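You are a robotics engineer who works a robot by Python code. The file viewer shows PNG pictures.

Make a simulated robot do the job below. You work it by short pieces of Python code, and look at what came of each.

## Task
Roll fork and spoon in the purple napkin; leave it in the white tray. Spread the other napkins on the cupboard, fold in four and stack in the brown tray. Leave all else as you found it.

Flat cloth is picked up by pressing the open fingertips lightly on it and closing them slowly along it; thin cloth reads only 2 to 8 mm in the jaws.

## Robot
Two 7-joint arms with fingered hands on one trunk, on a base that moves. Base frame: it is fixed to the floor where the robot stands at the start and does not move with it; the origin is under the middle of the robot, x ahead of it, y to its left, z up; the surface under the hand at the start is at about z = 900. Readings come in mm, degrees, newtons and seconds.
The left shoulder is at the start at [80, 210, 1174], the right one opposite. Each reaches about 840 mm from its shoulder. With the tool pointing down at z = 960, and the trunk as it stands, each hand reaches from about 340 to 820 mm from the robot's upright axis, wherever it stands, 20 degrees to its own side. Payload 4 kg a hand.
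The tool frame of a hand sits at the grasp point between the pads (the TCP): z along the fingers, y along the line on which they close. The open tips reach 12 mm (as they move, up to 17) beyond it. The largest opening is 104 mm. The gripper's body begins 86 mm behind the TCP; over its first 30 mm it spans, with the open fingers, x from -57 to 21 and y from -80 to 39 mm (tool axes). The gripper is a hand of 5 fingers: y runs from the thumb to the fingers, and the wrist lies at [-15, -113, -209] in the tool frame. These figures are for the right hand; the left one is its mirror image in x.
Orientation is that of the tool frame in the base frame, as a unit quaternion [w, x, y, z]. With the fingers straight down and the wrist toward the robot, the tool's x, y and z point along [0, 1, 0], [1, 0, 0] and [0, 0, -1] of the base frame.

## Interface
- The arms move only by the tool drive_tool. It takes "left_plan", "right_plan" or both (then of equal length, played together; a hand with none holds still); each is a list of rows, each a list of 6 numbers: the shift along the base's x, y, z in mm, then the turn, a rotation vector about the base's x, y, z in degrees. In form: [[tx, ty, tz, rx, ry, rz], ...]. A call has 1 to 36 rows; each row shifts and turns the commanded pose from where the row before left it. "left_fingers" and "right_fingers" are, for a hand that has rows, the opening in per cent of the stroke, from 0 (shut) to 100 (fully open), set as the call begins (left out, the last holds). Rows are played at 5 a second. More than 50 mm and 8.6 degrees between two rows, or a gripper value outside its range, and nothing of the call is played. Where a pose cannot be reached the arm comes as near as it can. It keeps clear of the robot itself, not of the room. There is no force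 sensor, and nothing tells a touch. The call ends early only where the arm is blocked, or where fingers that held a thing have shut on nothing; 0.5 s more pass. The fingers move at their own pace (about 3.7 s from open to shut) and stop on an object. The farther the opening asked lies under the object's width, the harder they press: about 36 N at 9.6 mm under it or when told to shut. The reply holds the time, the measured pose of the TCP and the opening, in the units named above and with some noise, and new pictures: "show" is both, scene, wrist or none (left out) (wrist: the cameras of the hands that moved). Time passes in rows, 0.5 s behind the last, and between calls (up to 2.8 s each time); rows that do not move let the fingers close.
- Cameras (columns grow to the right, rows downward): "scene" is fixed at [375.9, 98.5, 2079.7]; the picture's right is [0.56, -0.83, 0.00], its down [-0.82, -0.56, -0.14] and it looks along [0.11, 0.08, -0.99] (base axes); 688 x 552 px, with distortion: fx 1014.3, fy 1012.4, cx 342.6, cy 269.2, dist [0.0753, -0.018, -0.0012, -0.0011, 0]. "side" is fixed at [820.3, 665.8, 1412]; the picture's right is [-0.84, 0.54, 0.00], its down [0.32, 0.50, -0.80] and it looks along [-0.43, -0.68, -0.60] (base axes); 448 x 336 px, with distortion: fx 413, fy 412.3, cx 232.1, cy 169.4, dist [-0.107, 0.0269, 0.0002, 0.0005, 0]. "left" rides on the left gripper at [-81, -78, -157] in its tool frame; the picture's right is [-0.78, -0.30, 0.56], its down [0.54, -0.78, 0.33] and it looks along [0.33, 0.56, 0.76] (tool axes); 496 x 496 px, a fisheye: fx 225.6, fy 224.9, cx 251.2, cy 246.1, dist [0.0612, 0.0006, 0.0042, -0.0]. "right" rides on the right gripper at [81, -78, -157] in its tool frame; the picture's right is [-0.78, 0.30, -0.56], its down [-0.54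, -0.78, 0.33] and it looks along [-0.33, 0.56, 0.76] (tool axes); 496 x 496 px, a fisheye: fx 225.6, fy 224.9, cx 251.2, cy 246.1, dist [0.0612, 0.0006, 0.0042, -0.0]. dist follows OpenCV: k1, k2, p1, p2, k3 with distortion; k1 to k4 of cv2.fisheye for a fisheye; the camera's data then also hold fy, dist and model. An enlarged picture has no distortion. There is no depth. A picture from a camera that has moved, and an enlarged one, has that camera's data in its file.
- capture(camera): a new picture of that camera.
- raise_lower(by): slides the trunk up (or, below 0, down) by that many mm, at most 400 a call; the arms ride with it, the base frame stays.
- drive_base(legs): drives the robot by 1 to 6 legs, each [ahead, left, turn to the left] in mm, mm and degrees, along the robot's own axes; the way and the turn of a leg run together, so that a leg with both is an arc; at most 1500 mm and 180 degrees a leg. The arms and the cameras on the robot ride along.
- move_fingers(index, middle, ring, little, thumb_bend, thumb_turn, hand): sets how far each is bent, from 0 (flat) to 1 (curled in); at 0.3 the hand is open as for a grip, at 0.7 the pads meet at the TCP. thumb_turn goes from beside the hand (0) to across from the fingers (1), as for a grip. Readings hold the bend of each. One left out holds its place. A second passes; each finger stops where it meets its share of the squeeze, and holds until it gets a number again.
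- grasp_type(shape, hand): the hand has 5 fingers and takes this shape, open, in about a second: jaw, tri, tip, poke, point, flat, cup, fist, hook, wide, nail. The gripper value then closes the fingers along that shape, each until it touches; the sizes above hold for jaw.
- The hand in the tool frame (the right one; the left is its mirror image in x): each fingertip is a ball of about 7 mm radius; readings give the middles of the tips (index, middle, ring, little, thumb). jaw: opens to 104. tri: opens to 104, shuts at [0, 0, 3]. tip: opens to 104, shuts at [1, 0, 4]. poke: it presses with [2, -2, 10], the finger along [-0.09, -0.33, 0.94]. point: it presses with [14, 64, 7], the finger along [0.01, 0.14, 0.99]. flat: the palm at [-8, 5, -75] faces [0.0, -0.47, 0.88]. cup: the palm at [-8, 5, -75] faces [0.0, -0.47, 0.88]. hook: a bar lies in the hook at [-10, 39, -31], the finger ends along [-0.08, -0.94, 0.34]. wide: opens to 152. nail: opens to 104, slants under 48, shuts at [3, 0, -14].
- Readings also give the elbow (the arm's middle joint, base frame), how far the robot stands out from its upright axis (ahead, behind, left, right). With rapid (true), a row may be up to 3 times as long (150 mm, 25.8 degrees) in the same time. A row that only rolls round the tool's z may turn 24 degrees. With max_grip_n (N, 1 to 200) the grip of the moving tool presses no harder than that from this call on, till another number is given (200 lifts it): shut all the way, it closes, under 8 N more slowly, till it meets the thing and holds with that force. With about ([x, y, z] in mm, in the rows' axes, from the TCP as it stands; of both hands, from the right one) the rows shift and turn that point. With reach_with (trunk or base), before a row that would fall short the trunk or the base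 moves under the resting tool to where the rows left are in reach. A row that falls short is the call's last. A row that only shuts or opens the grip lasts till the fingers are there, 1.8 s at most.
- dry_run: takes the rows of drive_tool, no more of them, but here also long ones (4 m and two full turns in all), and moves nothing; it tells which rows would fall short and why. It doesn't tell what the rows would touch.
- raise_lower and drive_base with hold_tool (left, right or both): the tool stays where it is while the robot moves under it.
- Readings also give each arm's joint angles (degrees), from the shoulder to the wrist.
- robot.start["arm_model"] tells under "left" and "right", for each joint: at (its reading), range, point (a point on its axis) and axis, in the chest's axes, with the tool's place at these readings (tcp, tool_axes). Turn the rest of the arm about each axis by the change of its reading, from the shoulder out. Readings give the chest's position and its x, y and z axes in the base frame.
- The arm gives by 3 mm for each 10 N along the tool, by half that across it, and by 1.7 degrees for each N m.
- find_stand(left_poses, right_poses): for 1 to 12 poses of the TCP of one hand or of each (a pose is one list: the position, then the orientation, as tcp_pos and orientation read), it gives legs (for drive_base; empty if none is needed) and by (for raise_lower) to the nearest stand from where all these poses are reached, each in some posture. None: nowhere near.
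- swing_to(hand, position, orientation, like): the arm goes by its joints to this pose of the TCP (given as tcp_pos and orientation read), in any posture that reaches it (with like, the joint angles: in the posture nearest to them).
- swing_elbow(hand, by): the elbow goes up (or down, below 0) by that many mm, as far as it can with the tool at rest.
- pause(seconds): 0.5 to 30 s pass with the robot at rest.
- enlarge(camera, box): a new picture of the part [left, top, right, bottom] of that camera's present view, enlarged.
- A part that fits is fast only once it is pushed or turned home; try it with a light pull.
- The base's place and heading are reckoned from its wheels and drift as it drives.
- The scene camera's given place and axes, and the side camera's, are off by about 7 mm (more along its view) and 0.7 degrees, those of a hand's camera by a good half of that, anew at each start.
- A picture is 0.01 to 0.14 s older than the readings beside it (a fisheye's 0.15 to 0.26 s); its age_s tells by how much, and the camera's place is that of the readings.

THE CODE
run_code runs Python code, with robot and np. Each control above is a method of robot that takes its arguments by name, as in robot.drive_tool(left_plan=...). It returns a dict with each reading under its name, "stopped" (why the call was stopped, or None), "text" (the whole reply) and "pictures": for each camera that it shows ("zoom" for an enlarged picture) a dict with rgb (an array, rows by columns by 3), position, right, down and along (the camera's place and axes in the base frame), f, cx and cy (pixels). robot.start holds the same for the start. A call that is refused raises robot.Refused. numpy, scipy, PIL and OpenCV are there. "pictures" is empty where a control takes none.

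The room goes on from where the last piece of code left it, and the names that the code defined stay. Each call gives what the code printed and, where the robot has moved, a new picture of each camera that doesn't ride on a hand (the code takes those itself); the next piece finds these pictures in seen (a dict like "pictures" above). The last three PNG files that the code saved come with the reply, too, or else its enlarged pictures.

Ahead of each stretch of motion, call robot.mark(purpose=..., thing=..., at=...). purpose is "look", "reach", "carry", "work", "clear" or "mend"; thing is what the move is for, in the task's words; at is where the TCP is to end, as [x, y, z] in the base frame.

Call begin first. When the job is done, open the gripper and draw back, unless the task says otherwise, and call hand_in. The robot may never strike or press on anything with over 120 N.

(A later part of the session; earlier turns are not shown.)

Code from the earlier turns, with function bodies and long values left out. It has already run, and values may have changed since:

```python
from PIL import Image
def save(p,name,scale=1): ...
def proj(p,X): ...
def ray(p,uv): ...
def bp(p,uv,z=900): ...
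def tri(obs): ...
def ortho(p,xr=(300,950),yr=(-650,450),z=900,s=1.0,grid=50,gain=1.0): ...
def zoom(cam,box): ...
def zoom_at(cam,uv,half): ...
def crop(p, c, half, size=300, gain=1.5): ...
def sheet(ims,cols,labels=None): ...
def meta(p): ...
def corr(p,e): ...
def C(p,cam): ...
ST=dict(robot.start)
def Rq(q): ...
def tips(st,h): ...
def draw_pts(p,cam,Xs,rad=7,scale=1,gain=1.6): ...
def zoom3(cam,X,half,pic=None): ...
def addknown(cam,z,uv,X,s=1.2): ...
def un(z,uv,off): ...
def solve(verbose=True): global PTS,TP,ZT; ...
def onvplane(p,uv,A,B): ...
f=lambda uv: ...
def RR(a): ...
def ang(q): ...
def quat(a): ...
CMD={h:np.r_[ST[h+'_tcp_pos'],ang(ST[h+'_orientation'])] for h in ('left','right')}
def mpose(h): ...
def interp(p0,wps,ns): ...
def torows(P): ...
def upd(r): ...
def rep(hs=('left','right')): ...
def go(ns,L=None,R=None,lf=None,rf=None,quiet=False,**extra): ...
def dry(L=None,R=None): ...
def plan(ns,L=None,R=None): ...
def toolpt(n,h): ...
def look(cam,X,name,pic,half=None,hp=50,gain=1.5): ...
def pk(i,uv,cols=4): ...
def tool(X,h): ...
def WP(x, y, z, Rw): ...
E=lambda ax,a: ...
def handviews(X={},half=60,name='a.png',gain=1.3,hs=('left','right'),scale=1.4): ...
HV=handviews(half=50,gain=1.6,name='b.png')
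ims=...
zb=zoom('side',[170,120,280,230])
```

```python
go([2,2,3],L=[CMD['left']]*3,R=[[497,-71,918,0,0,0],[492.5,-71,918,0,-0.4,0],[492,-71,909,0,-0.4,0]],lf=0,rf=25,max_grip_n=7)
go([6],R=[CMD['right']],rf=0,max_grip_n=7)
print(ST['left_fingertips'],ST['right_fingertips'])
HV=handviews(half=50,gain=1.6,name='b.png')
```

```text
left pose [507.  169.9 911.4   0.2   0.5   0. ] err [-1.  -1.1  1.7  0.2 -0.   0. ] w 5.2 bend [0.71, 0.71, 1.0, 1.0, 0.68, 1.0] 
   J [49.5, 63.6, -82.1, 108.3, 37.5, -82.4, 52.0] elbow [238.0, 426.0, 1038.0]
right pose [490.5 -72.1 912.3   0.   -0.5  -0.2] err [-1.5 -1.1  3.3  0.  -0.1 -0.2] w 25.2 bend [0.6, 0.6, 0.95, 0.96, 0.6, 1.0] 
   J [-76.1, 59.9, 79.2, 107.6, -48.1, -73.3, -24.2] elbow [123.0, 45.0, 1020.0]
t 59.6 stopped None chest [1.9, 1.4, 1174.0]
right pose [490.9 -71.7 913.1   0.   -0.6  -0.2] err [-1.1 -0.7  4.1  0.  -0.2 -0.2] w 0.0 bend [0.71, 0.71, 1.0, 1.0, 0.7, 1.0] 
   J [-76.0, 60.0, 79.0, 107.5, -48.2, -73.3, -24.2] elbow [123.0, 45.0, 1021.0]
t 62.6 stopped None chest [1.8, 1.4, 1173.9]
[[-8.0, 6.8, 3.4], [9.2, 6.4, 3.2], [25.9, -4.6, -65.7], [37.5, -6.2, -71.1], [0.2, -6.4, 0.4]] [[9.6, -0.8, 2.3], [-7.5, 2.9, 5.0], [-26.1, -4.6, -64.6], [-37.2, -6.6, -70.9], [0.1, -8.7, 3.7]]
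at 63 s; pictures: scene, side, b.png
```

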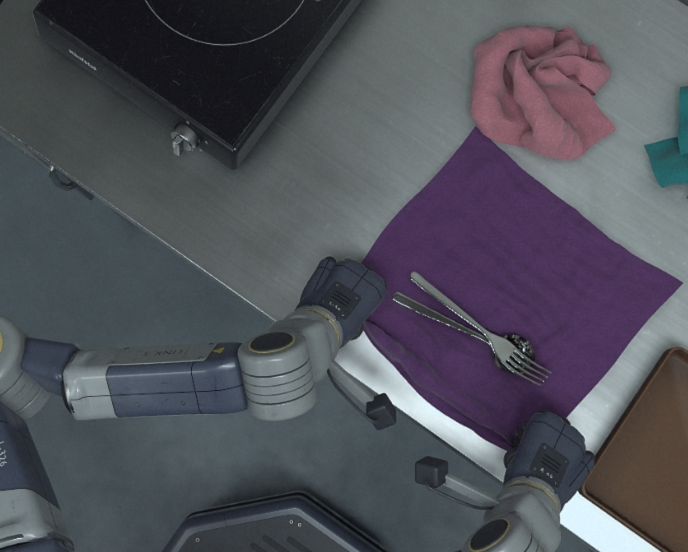

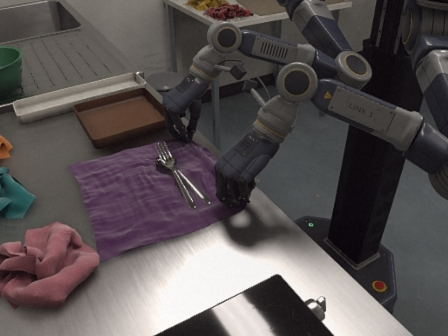

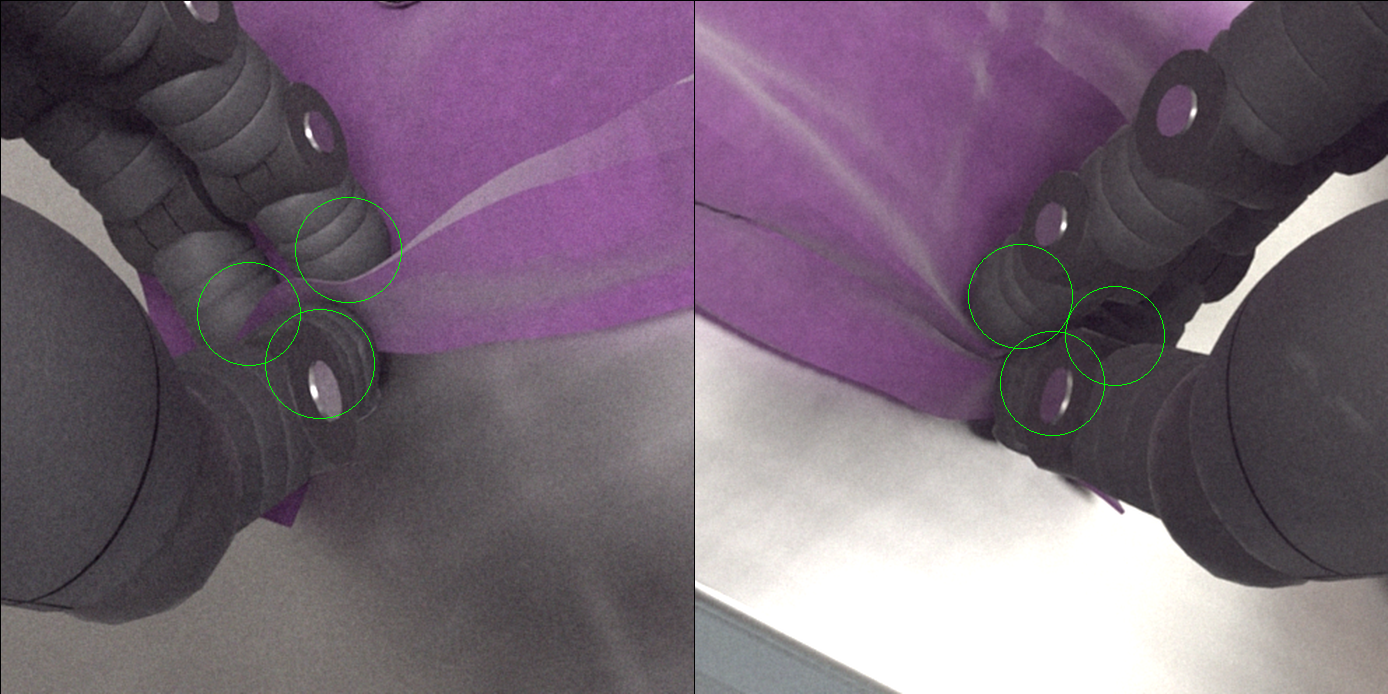

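```python
def show(zs,name,scale=1.5,gain=1.5,cols=2):
    ims=[Image.fromarray(np.clip(z['rgb']*float(gain),0,255).astype(np.uint8)) for z in zs]
    W=max(i.width for i in ims);H=max(i.height for i in ims); out=[]
    for i in ims:
        k=min(W/i.width,H/i.height)*scale; j=Image.new('RGB',(int(W*scale),int(H*scale))); j.paste(i.resize((int(i.width*k),int(i.height*k)),Image.LANCZOS),(0,0)); out.append(j)
    sheet(out,min(cols,len(out))).save(name)
z1=zoom3('right',mpose('right')[:3]+[0,5,-6],30,HV['right_full']); z2=zoom3('left',mpose('right')[:3]+[0,5,-6],35,HV['left_full']); z3=zoom3('side',mpose('right')[:3],37,seen['side']); z4=zoom('scene',[420,360,600,500])
show([z1,z2,z3,z4],'a.png',scale=1,gain=1.9)
```

```text
at 63 s; pictures: a.png
```

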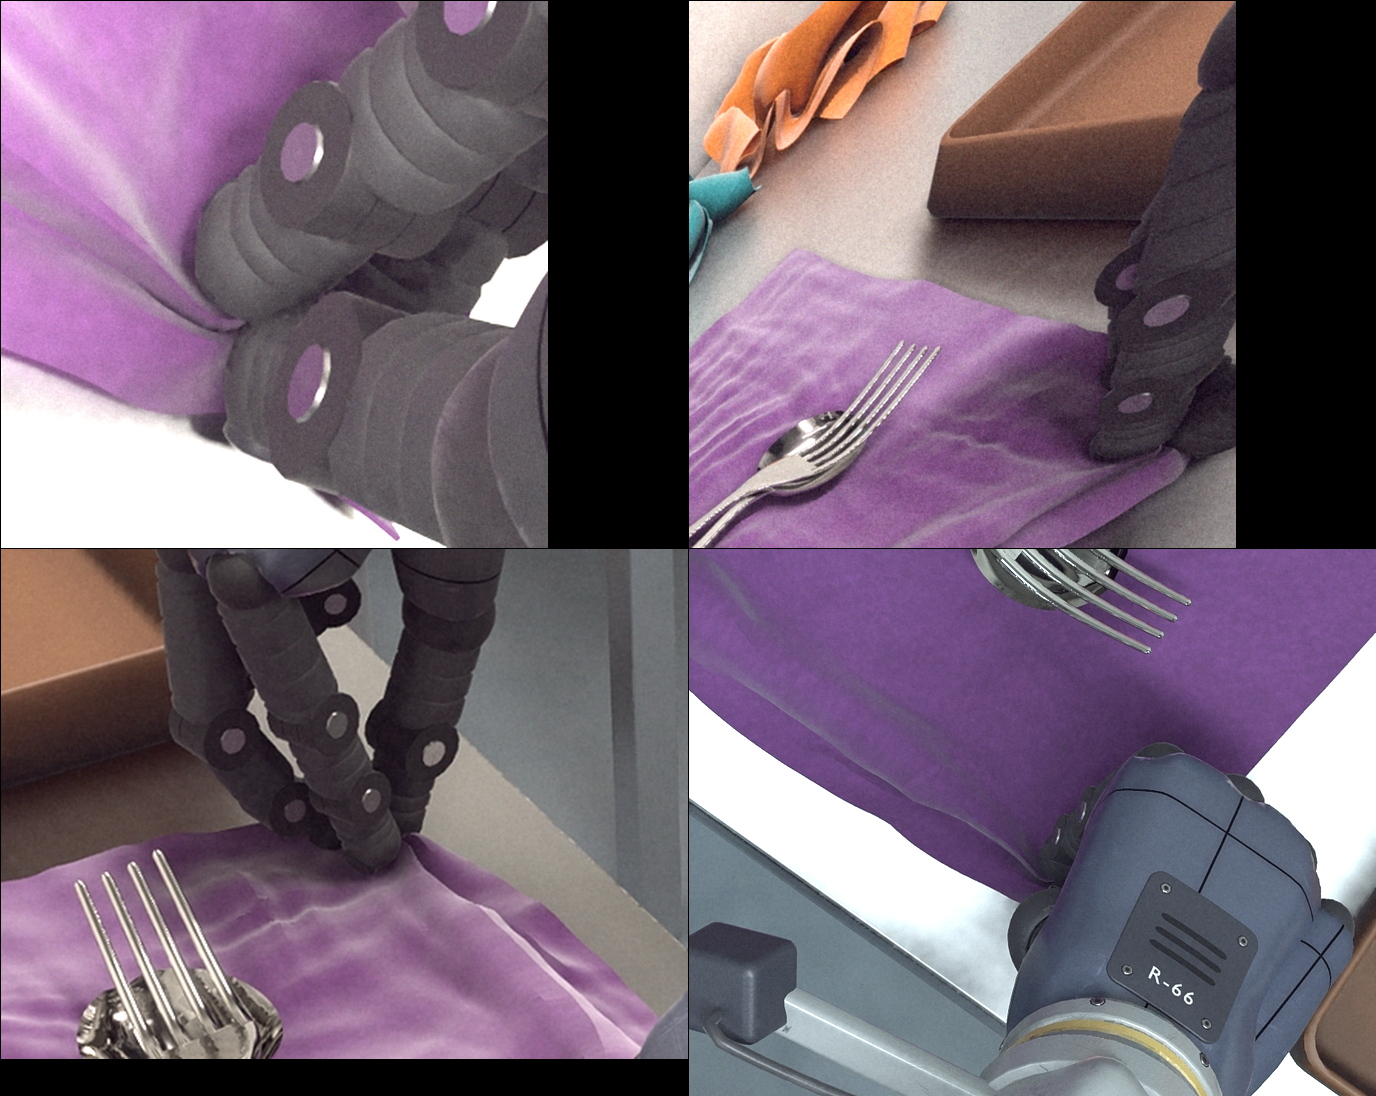

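```python
robot.mark(purpose='work',thing='near edge of the purple napkin',at=[610,170,925])
go([3,4],L=[[508,171,922,0,2,0],[520,171,945,0,6,0]],R=[[494,-71,922,0,2,0],[510,-71,948,0,6,0]],lf=0,rf=0,max_grip_n=12)
HV=handviews(half=80,gain=1.6,name='b.png')
zb=zoom('side',[130,100,290,230]); show([zb],'a.png',2)
```

```text
left pose [519.  169.2 945.6   0.2   6.   -0.2] err [-1.  -1.8  0.6  0.2  0.  -0.2] w 4.1 bend [0.71, 0.71, 1.0, 1.0, 0.68, 1.0] 
   J [43.9, 69.6, -74.0, 102.1, 48.1, -88.9, 48.7] elbow [268.0, 418.0, 1064.0]
right pose [508.8 -72.3 948.9   0.    6.2   0. ] err [-1.2 -1.3  0.9  0.   0.2  0. ] w 0.0 bend [0.71, 0.7, 1.0, 1.0, 0.7, 1.0] 
   J [-66.6, 69.5, 72.4, 99.7, -58.0, -81.8, -25.1] elbow [173.0, 53.0, 1063.0]
t 64.5 stopped None chest [3.1, 1.4, 1173.4]
at 65 s; pictures: scene, side, b.png, a.png
```

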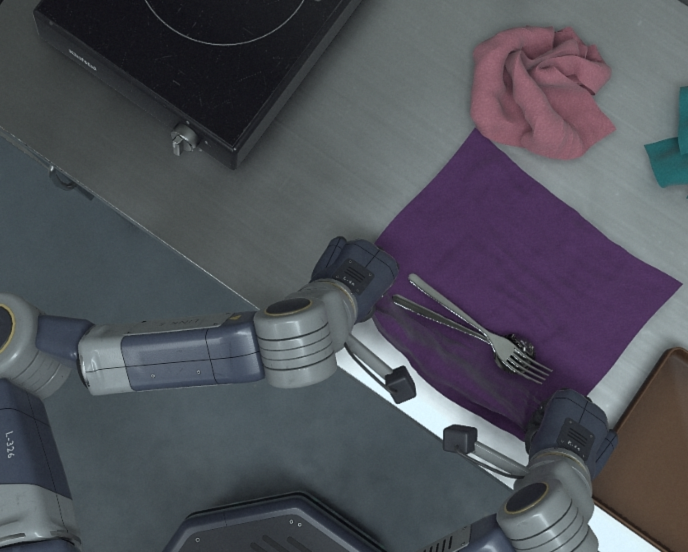

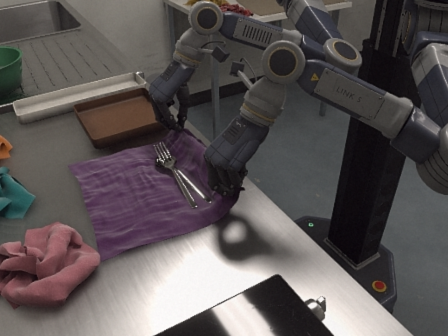

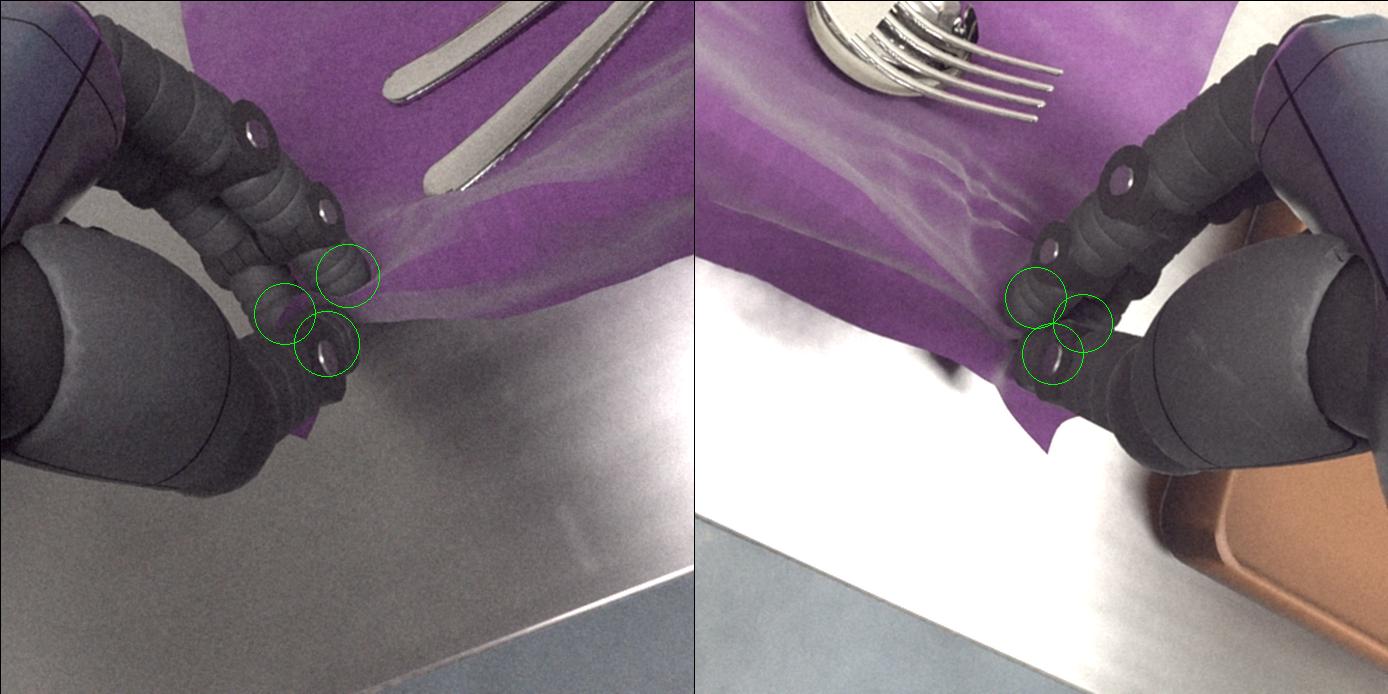

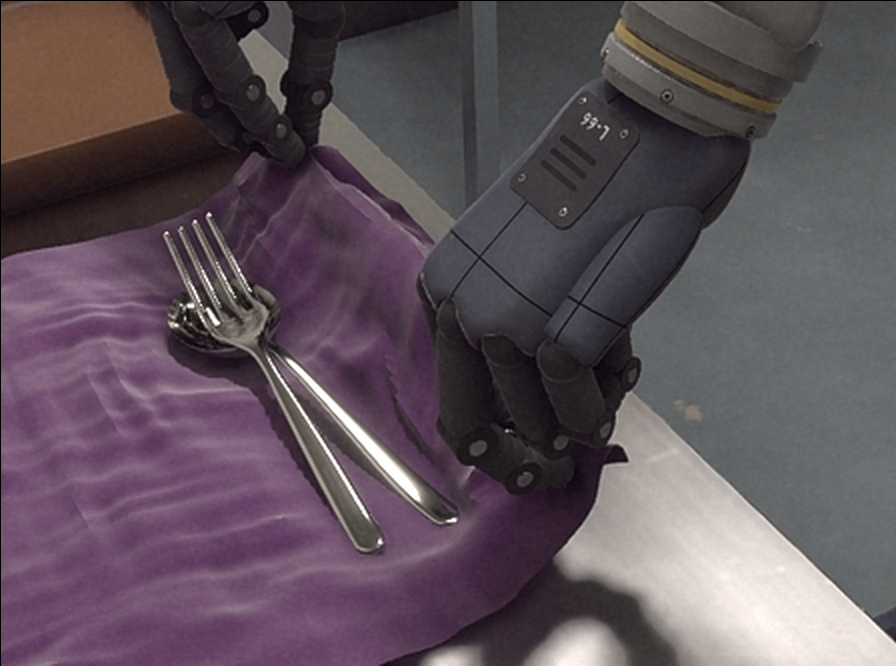

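```python
go([5,6],L=[[550,174,968,0,13,0],[598,174,952,0,22,0]],R=[[544,-75,970,0,13,0],[594,-75,956,0,22,0]])
HV=handviews(half=120,gain=1.5,name='b.png',X={'left':[570,110,930],'right':[570,-20,930]})
zb=zoom('side',[100,100,260,230]); za=zoom('scene',[360,200,640,440]); show([zb,za],'a.png',1,gain=1.7)
```

```text
left pose [597.6 171.  953.1  -0.2  21.9  -0.1] err [-0.4 -3.   1.1 -0.2 -0.1 -0.1] w 4.1 bend [0.7, 0.71, 1.0, 1.0, 0.68, 1.0] 
   J [26.8, 79.9, -69.0, 64.1, 63.0, -91.0, 31.8] elbow [334.0, 359.0, 1113.0]
right pose [593.1 -75.3 957.5   0.2  21.9  -0.2] err [-0.9 -0.3  1.5  0.2 -0.1 -0.2] w 0.0 bend [0.71, 0.71, 1.0, 1.0, 0.7, 1.0] 
   J [-42.3, 81.3, 69.4, 61.0, -68.0, -88.5, -14.9] elbow [286.0, 3.0, 1121.0]
t 67.5 stopped None chest [4.1, 1.0, 1173.2]
at 67 s; pictures: scene, side, b.png, a.png
```

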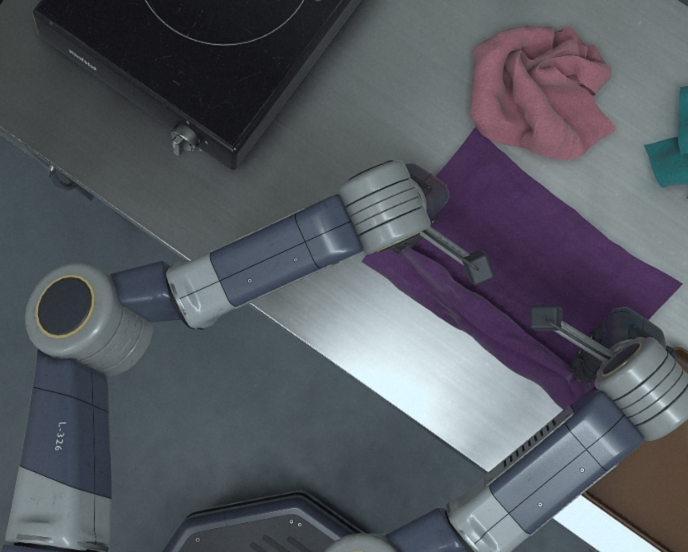

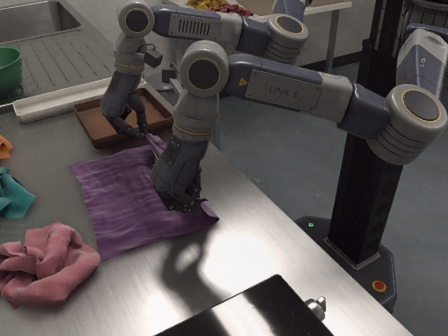

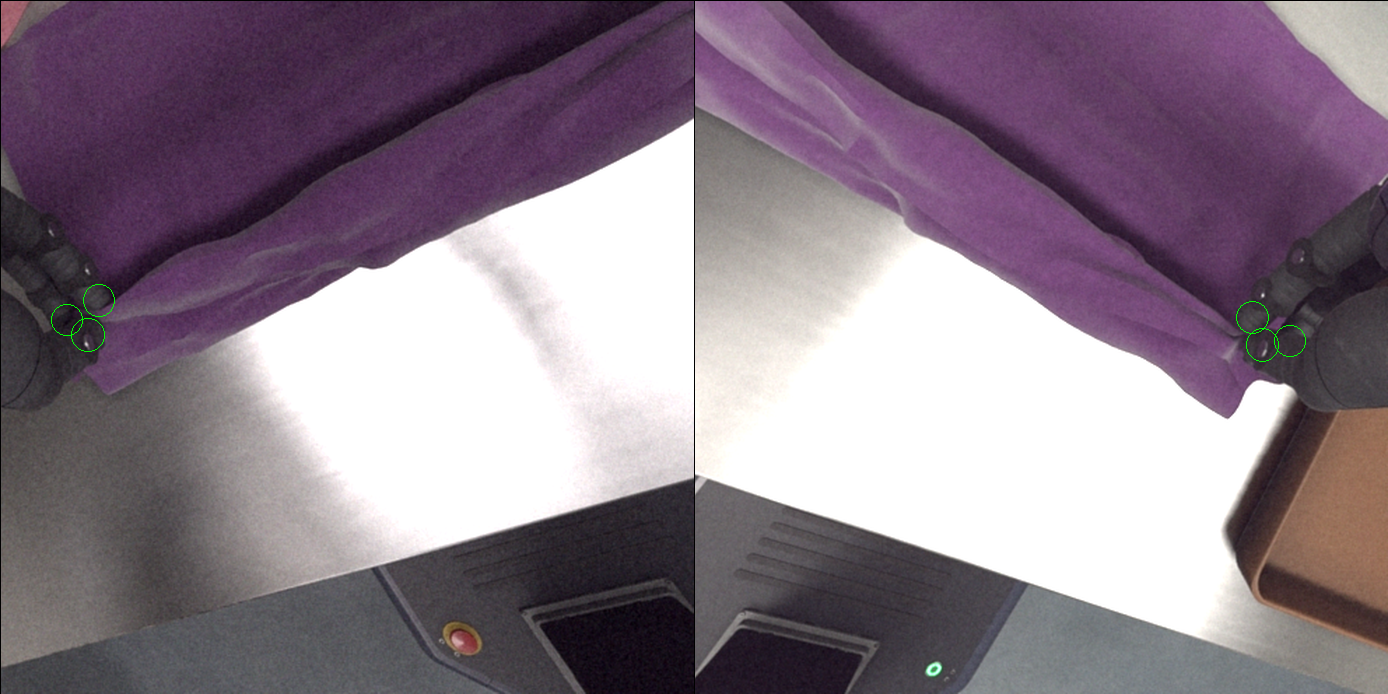

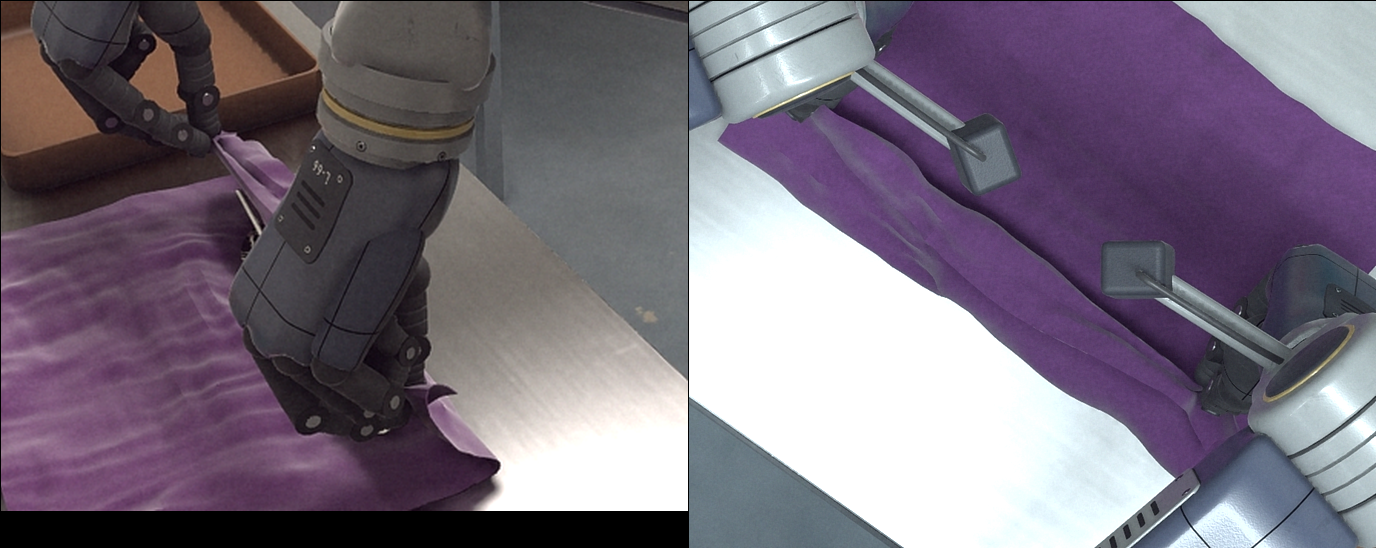

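```python
go([5],L=[[608,169,921,0,24,0]],R=[[601,-71,926,0,24,0]])
robot.mark(purpose='clear',thing='purple napkin',at=[620,175,975])
go([3],L=[CMD['left']],R=[CMD['right']],lf=25,rf=25,quiet=True)
go([4,4],L=[[616,173,950,0,18,0],[640,178,975,0,6,0]],R=[[610,-76,955,0,18,0],[635,-84,978,0,6,0]])
HV=handviews(half=130,gain=1.4,name='b.png',X={'left':[590,90,910],'right':[590,0,910]})
zb=zoom('side',[100,100,260,240]); za=zoom('scene',[340,180,640,440]); show([zb,za],'a.png',1,gain=1.7)
```

```text
left pose [607.4 167.5 921.6  -0.1  24.1   0.1] err [-0.6 -1.5  0.6 -0.1  0.1  0.1] w 4.1 bend [0.71, 0.71, 1.0, 1.0, 0.68, 1.0] 
   J [23.7, 77.7, -69.8, 57.8, 62.0, -88.5, 29.3] elbow [339.0, 344.0, 1103.0]
right pose [599.6 -72.4 926.7  -0.1  23.7   0.3] err [-1.4 -1.4  0.7 -0.1 -0.3  0.3] w 0.0 bend [0.71, 0.71, 1.0, 1.0, 0.7, 1.0] 
   J [-40.1, 79.0, 70.6, 56.4, -66.6, -86.4, -12.2] elbow [292.0, -7.0, 1109.0]
t 68.9 stopped None chest [4.1, 1.1, 1173.2]
left pose [639.8 176.6 975.4  -0.    6.1  -0.2] err [-0.2 -1.4  0.4 -0.   0.1 -0.2] w 26.6 bend [0.6, 0.6, 0.95, 0.96, 0.6, 1.0] 
   J [30.5, 79.3, -69.1, 70.8, 54.6, -80.0, 35.0] elbow [323.0, 375.0, 1111.0]
right pose [634.2 -85.  979.    0.    6.1   0.1] err [-0.8 -1.   1.   0.   0.1  0.1] w 26.6 bend [0.59, 0.6, 0.95, 0.96, 0.6, 1.0] 
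   J [-44.9, 79.6, 68.0, 68.7, -61.4, -76.6, -18.9] elbow [275.0, 10.0, 1112.0]
t 72.4 stopped None chest [4.0, 1.2, 1173.3]
at 72 s; pictures: scene, side, b.png, a.png
```

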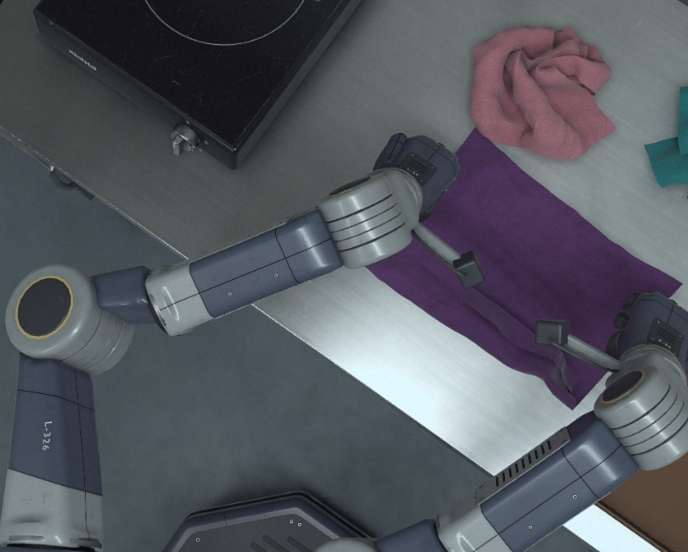

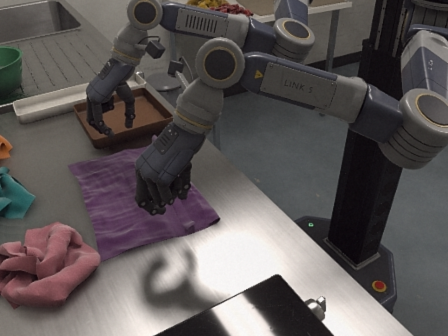

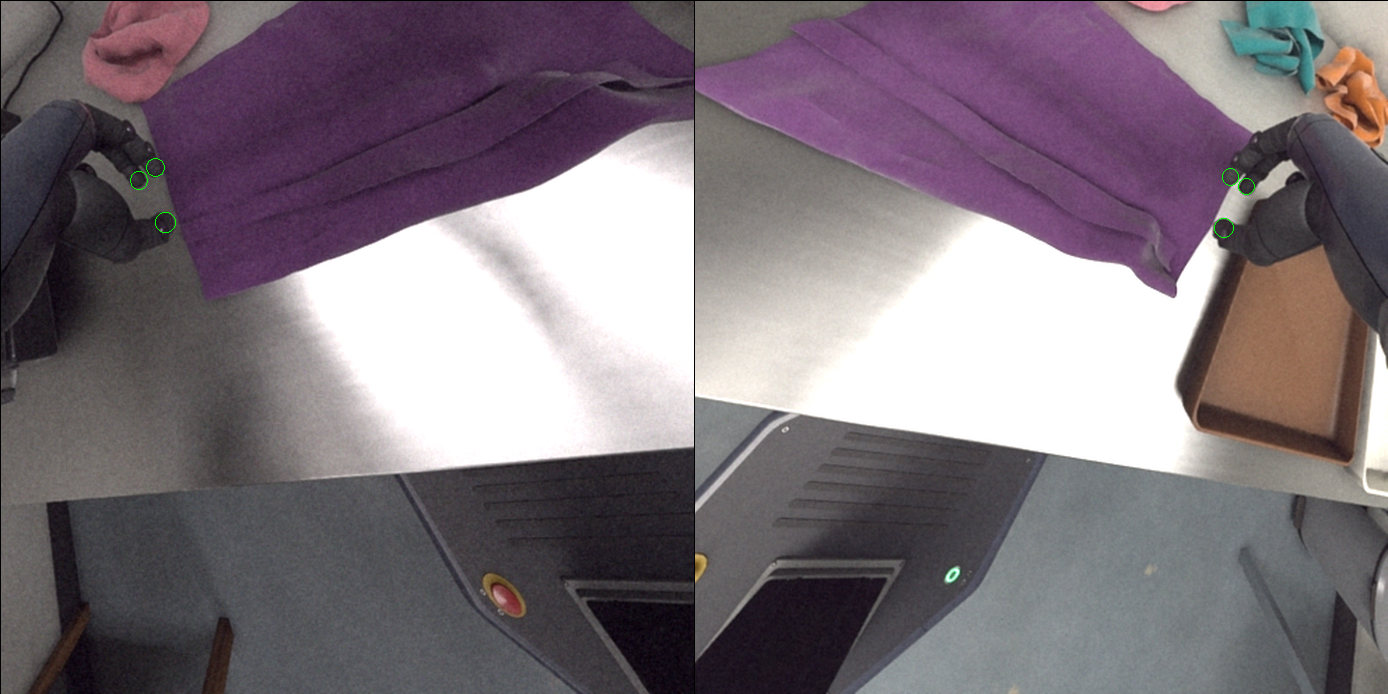

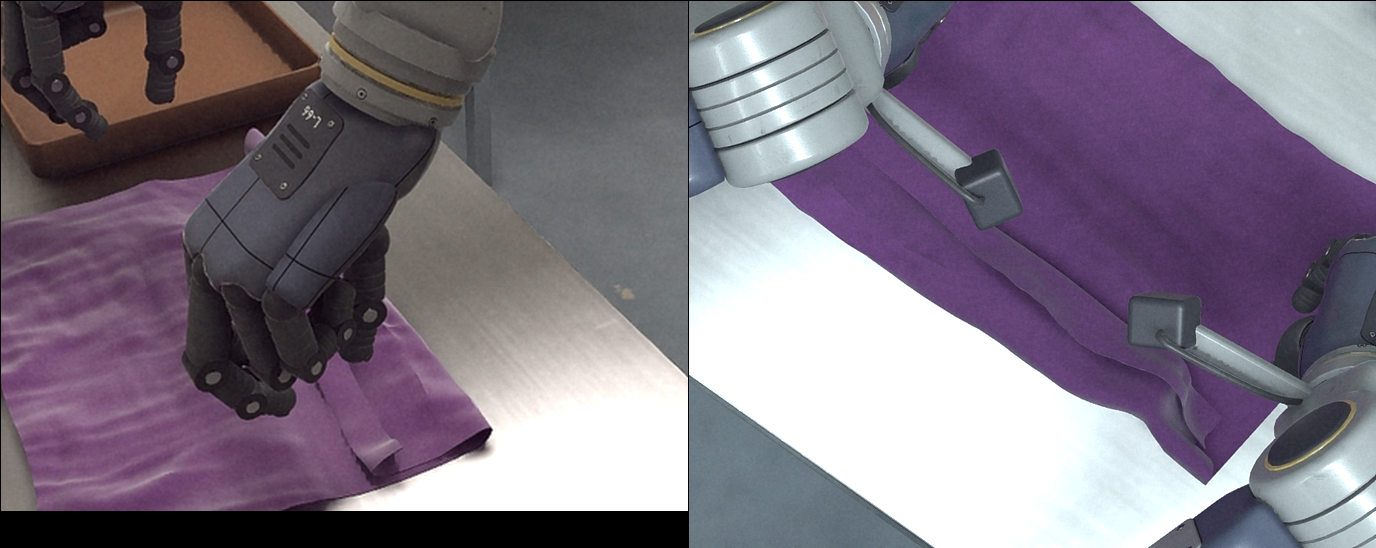

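```python
ims=[ortho(C(HV['left'],'left'),xr=(490,800),yr=(-140,230),z=910,s=2.4,grid=20,gain=1.7),ortho(C(HV['right'],'right'),xr=(490,800),yr=(-140,230),z=910,s=2.4,grid=20,gain=1.3)]
sheet(ims,1).save('a.png')
ortho(C(za,'scene'),xr=(490,800),yr=(-140,230),z=910,s=3,grid=20,gain=1.8).save('b.png')
z1=zoom3('right',[565,-40,920],50,HV['right_full']); z2=zoom3('left',[565,-30,920],45,HV['left_full']); show([z1,z2],'c.png',1.4,gain=1.7)
```

```text
at 72 s; pictures: a.png, b.png, c.png
```

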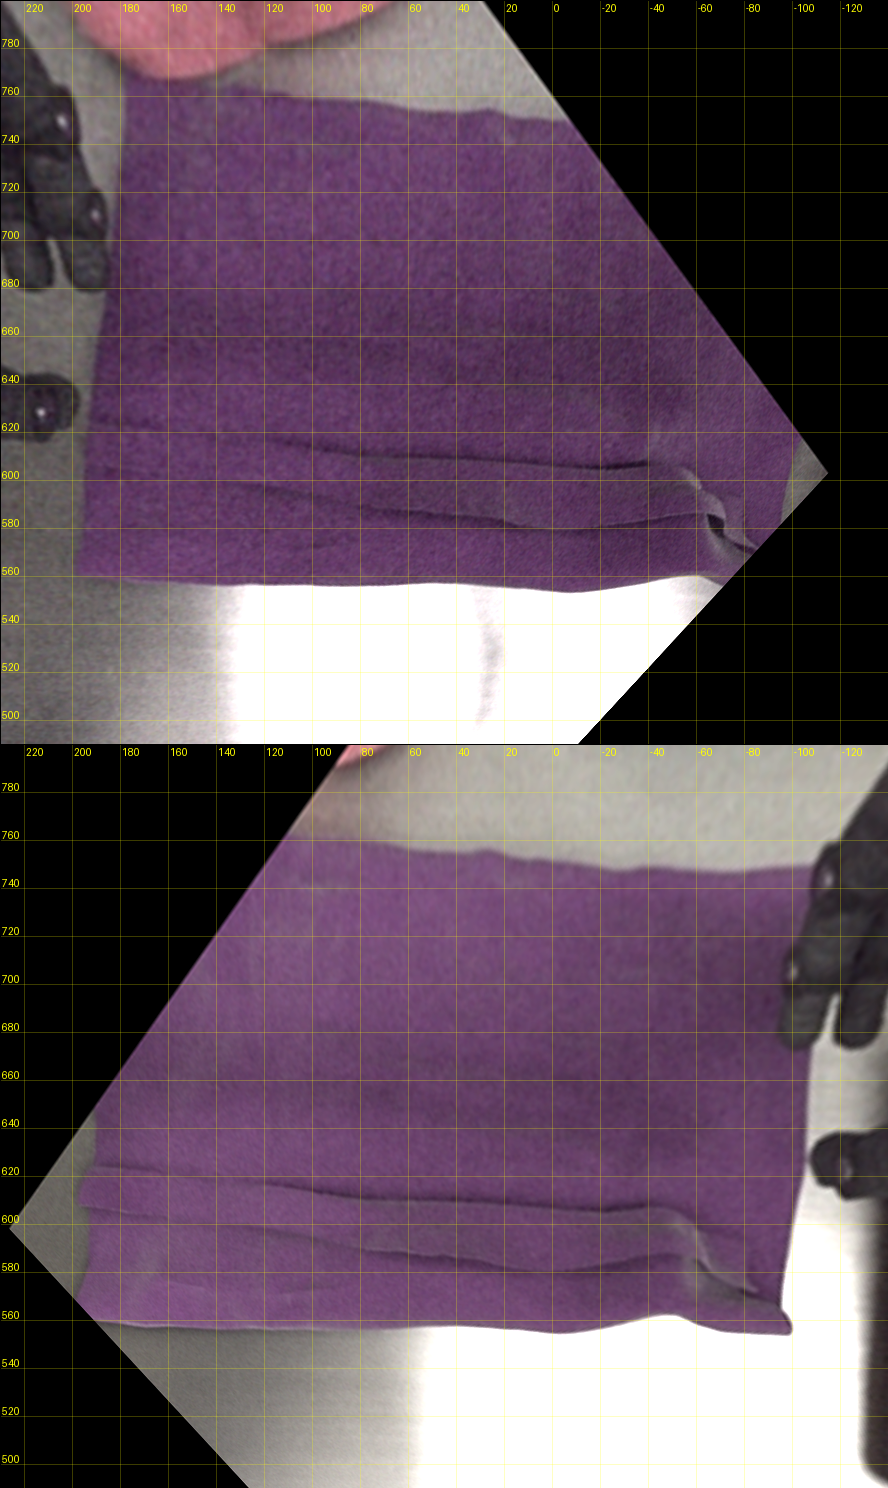

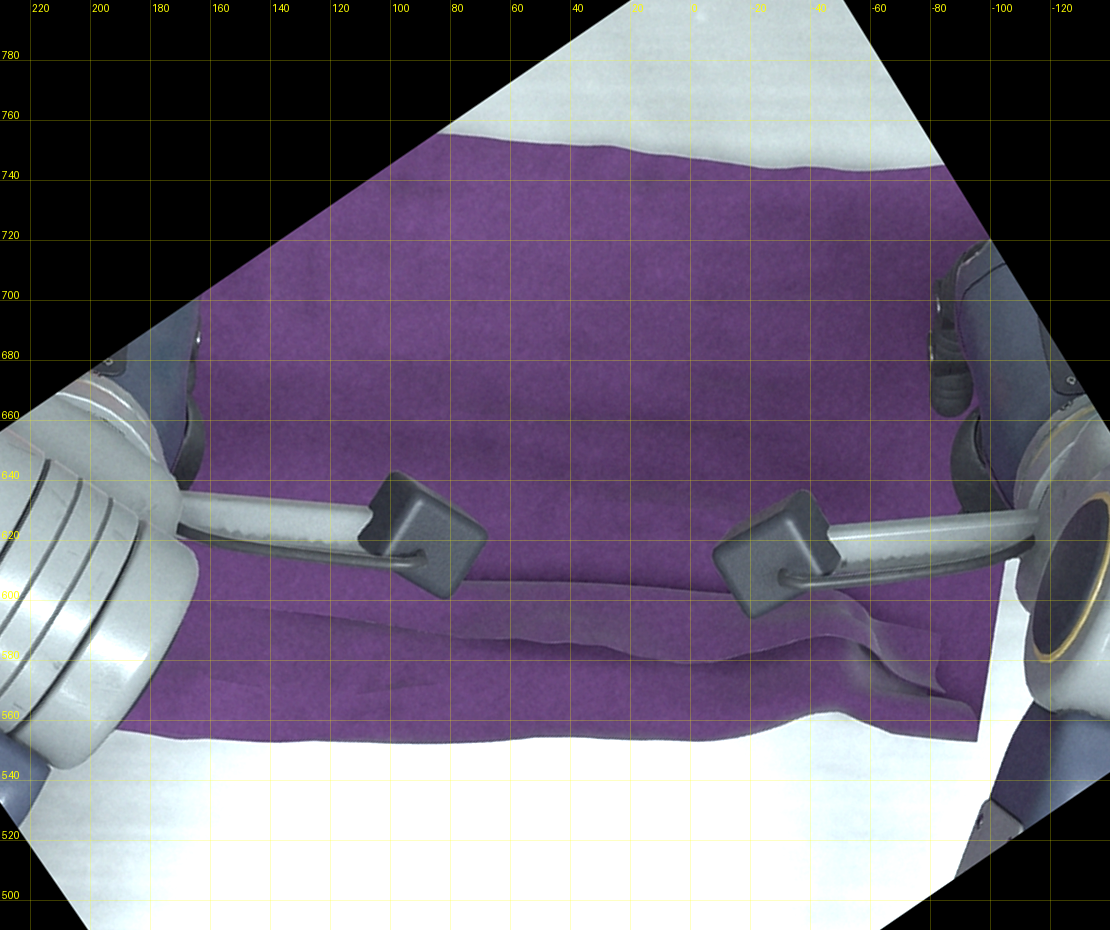

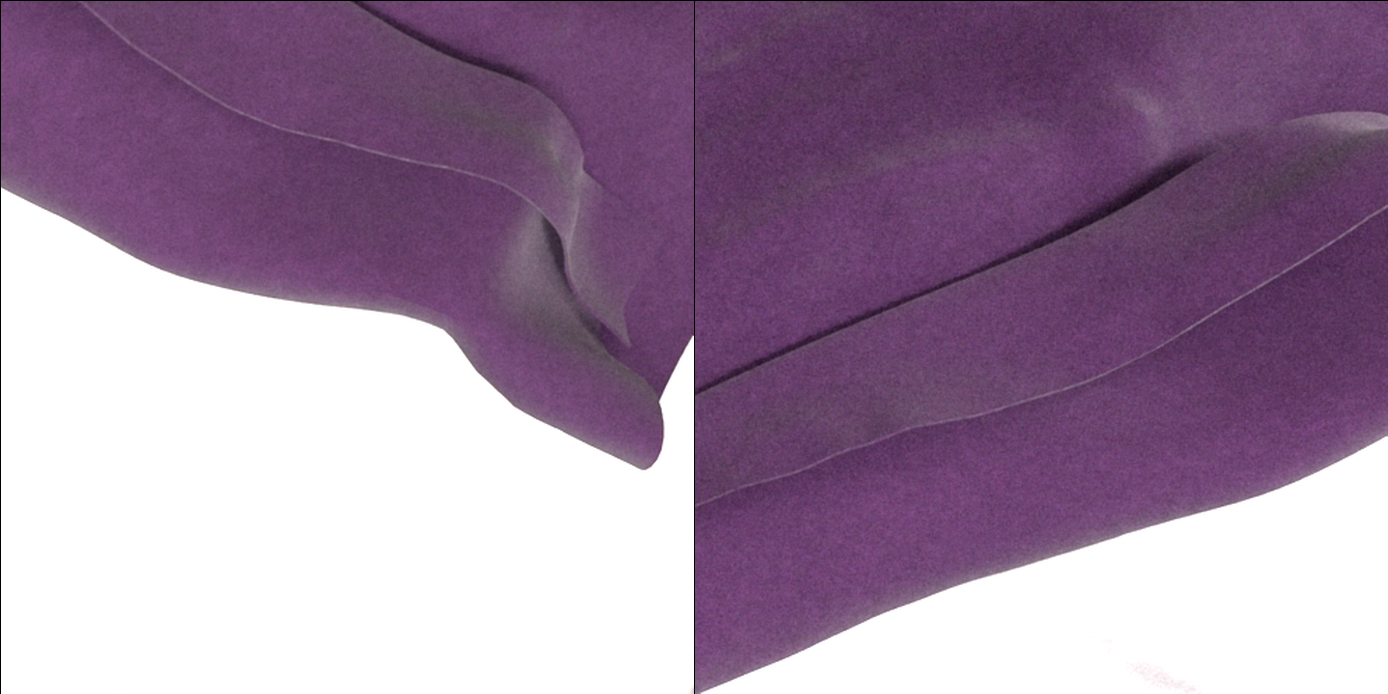

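```python
robot.mark(purpose='reach',thing='far edge of the purple napkin',at=[731,158,912])
dry(L=[[731,158,909,0,0,0]],R=[[723,-81,909,0,0,0]])
go([6,4],L=[[724,160,935,0,0,0],[731,158,909,0,0.1,0]],R=[[716,-81,935,0,-0.4,0],[723,-81,909,0,-0.4,0]],lf=25,rf=25)
robot.mark(purpose='work',thing='far edge of the purple napkin',at=[505,160,920])
go([6],L=[CMD['left']],R=[CMD['right']],lf=0,rf=0,max_grip_n=7)
print(ST['left_fingertips'],ST['right_fingertips'])
HV=handviews(half=50,gain=1.6,name='b.png')
```

```text
every row is in reach
left fingertips at the last pose, as now bent (base frame): [[750.0, 148.0, 906.0], [750.0, 166.0, 906.0], [723.0, 182.0, 965.0], [722.0, 194.0, 972.0], [708.0, 157.0, 907.0]]
right fingertips at the last pose, as now bent (base frame): [[742.0, -74.0, 906.0], [742.0, -91.0, 906.0], [715.0, -107.0, 966.0], [714.0, -118.0, 972.0], [700.0, -82.0, 907.0]]
left pose [730.6 156.1 912.4  -0.2  -0.2   0.1] err [-0.4 -1.9  3.4 -0.2 -0.3  0.1] w 26.6 bend [0.6, 0.6, 0.95, 0.96, 0.6, 1.0] 
   J [17.4, 76.2, -70.6, 45.8, 49.2, -60.1, 29.1] elbow [351.0, 315.0, 1095.0]
right pose [721.4 -82.3 912.3   0.2  -0.4   0.2] err [-1.6 -1.3  3.3  0.2 -0.   0.2] w 26.6 bend [0.6, 0.6, 0.95, 0.96, 0.6, 1.0] 
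   J [-33.1, 75.3, 68.2, 45.4, -57.9, -57.4, -10.1] elbow [311.0, -37.0, 1090.0]
t 74.8 stopped None chest [2.7, 0.7, 1173.4]
left pose [730.8 155.7 912.4  -0.2  -0.3   0. ] err [-0.2 -2.3  3.4 -0.2 -0.4  0. ] w 0.0 bend [0.71, 0.72, 1.0, 1.0, 0.7, 1.0] 
   J [17.3, 76.2, -70.6, 45.7, 49.3, -60.2, 29.1] elbow [351.0, 314.0, 1095.0]
right pose [722.1 -81.9 912.4   0.2  -0.5   0.2] err [-0.9 -0.9  3.4  0.2 -0.1  0.2] w 0.0 bend [0.7, 0.71, 1.0, 1.0, 0.7, 1.0] 
   J [-33.1, 75.3, 68.1, 45.4, -57.8, -57.3, -10.1] elbow [311.0, -37.0, 1090.0]
t 78.1 stopped None chest [2.9, 0.7, 1173.2]
[[-9.2, 0.0, 2.7], [8.8, 0.4, 3.1], [25.0, -5.6, -64.9], [37.5, -5.0, -69.9], [0.1, -4.7, 3.1]] [[9.5, 0.6, 3.3], [-9.0, 2.4, 4.5], [-24.9, -4.5, -66.2], [-37.3, -6.3, -71.1], [-0.2, -3.6, 3.4]]
at 78 s; pictures: scene, side, b.png
```

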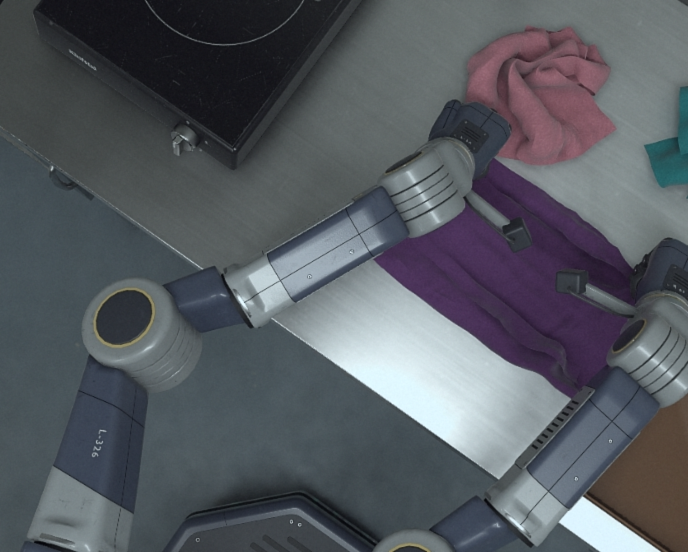

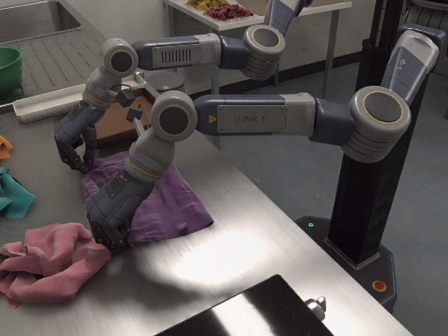

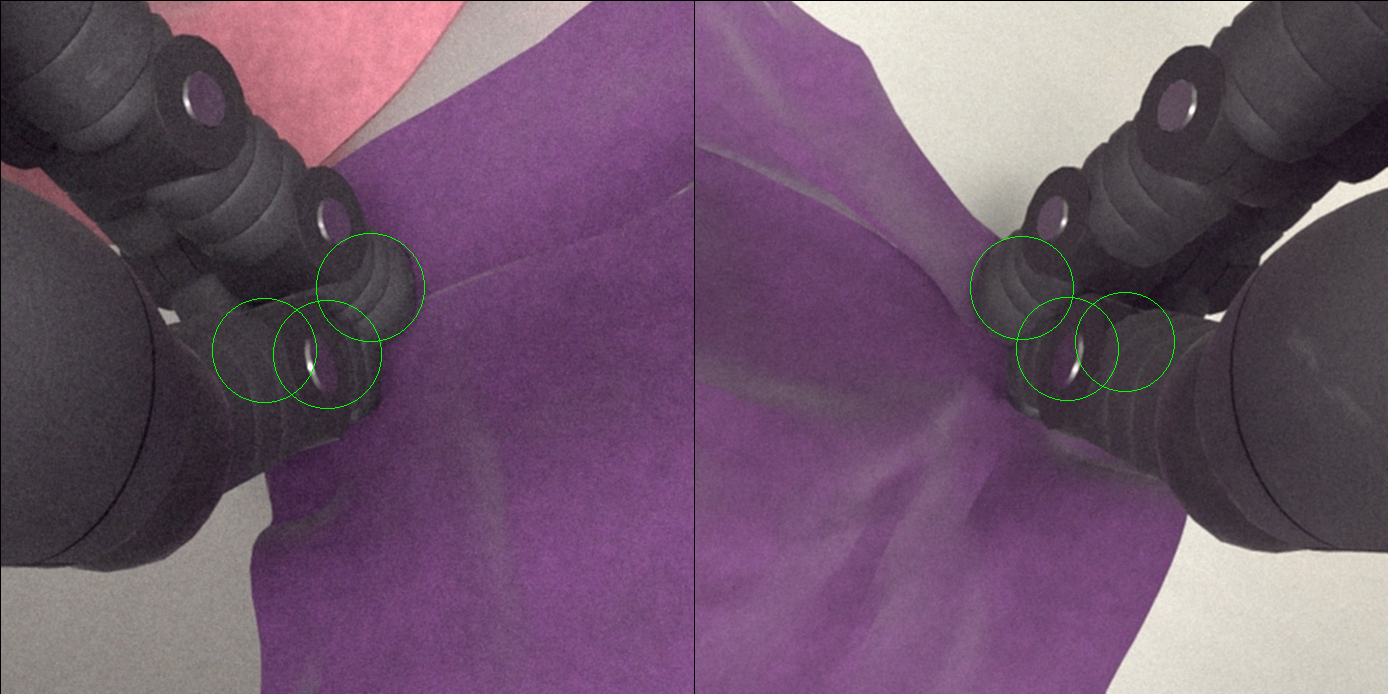

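```python
z1=zoom3('left',mpose('left')[:3]+[0,-5,-6],30,HV['left_full']); z2=zoom3('right',mpose('left')[:3]+[0,-5,-6],30,HV['right_full']);z3=zoom3('right',mpose('right')[:3]+[0,5,-6],30,HV['right_full']); z4=zoom3('left',mpose('right')[:3]+[0,5,-6],30,HV['left_full'])
show([z1,z2,z3,z4],'a.png',scale=1.2,gain=1.9)
go([4],L=[[727,158,930,0,-1,0]],R=[[719,-81,930,0,-1,0]],lf=0,rf=0,max_grip_n=12)
HV=handviews(half=70,gain=1.6,name='b.png')
```

```text
left pose [726.8 156.5 930.4  -0.2  -0.6   0. ] err [-0.2 -1.5  0.4 -0.2  0.4  0. ] w 0.0 bend [0.69, 0.71, 1.0, 1.0, 0.7, 1.0] 
   J [18.8, 77.2, -69.9, 49.1, 49.0, -62.7, 30.1] elbow [350.0, 322.0, 1100.0]
right pose [718.4 -82.4 930.7   0.2  -1.   -0. ] err [-0.6 -1.4  0.7  0.2  0.  -0. ] w 0.0 bend [0.7, 0.71, 1.0, 1.0, 0.7, 1.0] 
   J [-34.6, 76.3, 67.4, 48.7, -57.6, -59.6, -11.3] elbow [308.0, -30.0, 1095.0]
t 79.4 stopped None chest [4.6, 0.8, 1173.2]
at 80 s; pictures: scene, side, a.png, b.png
```

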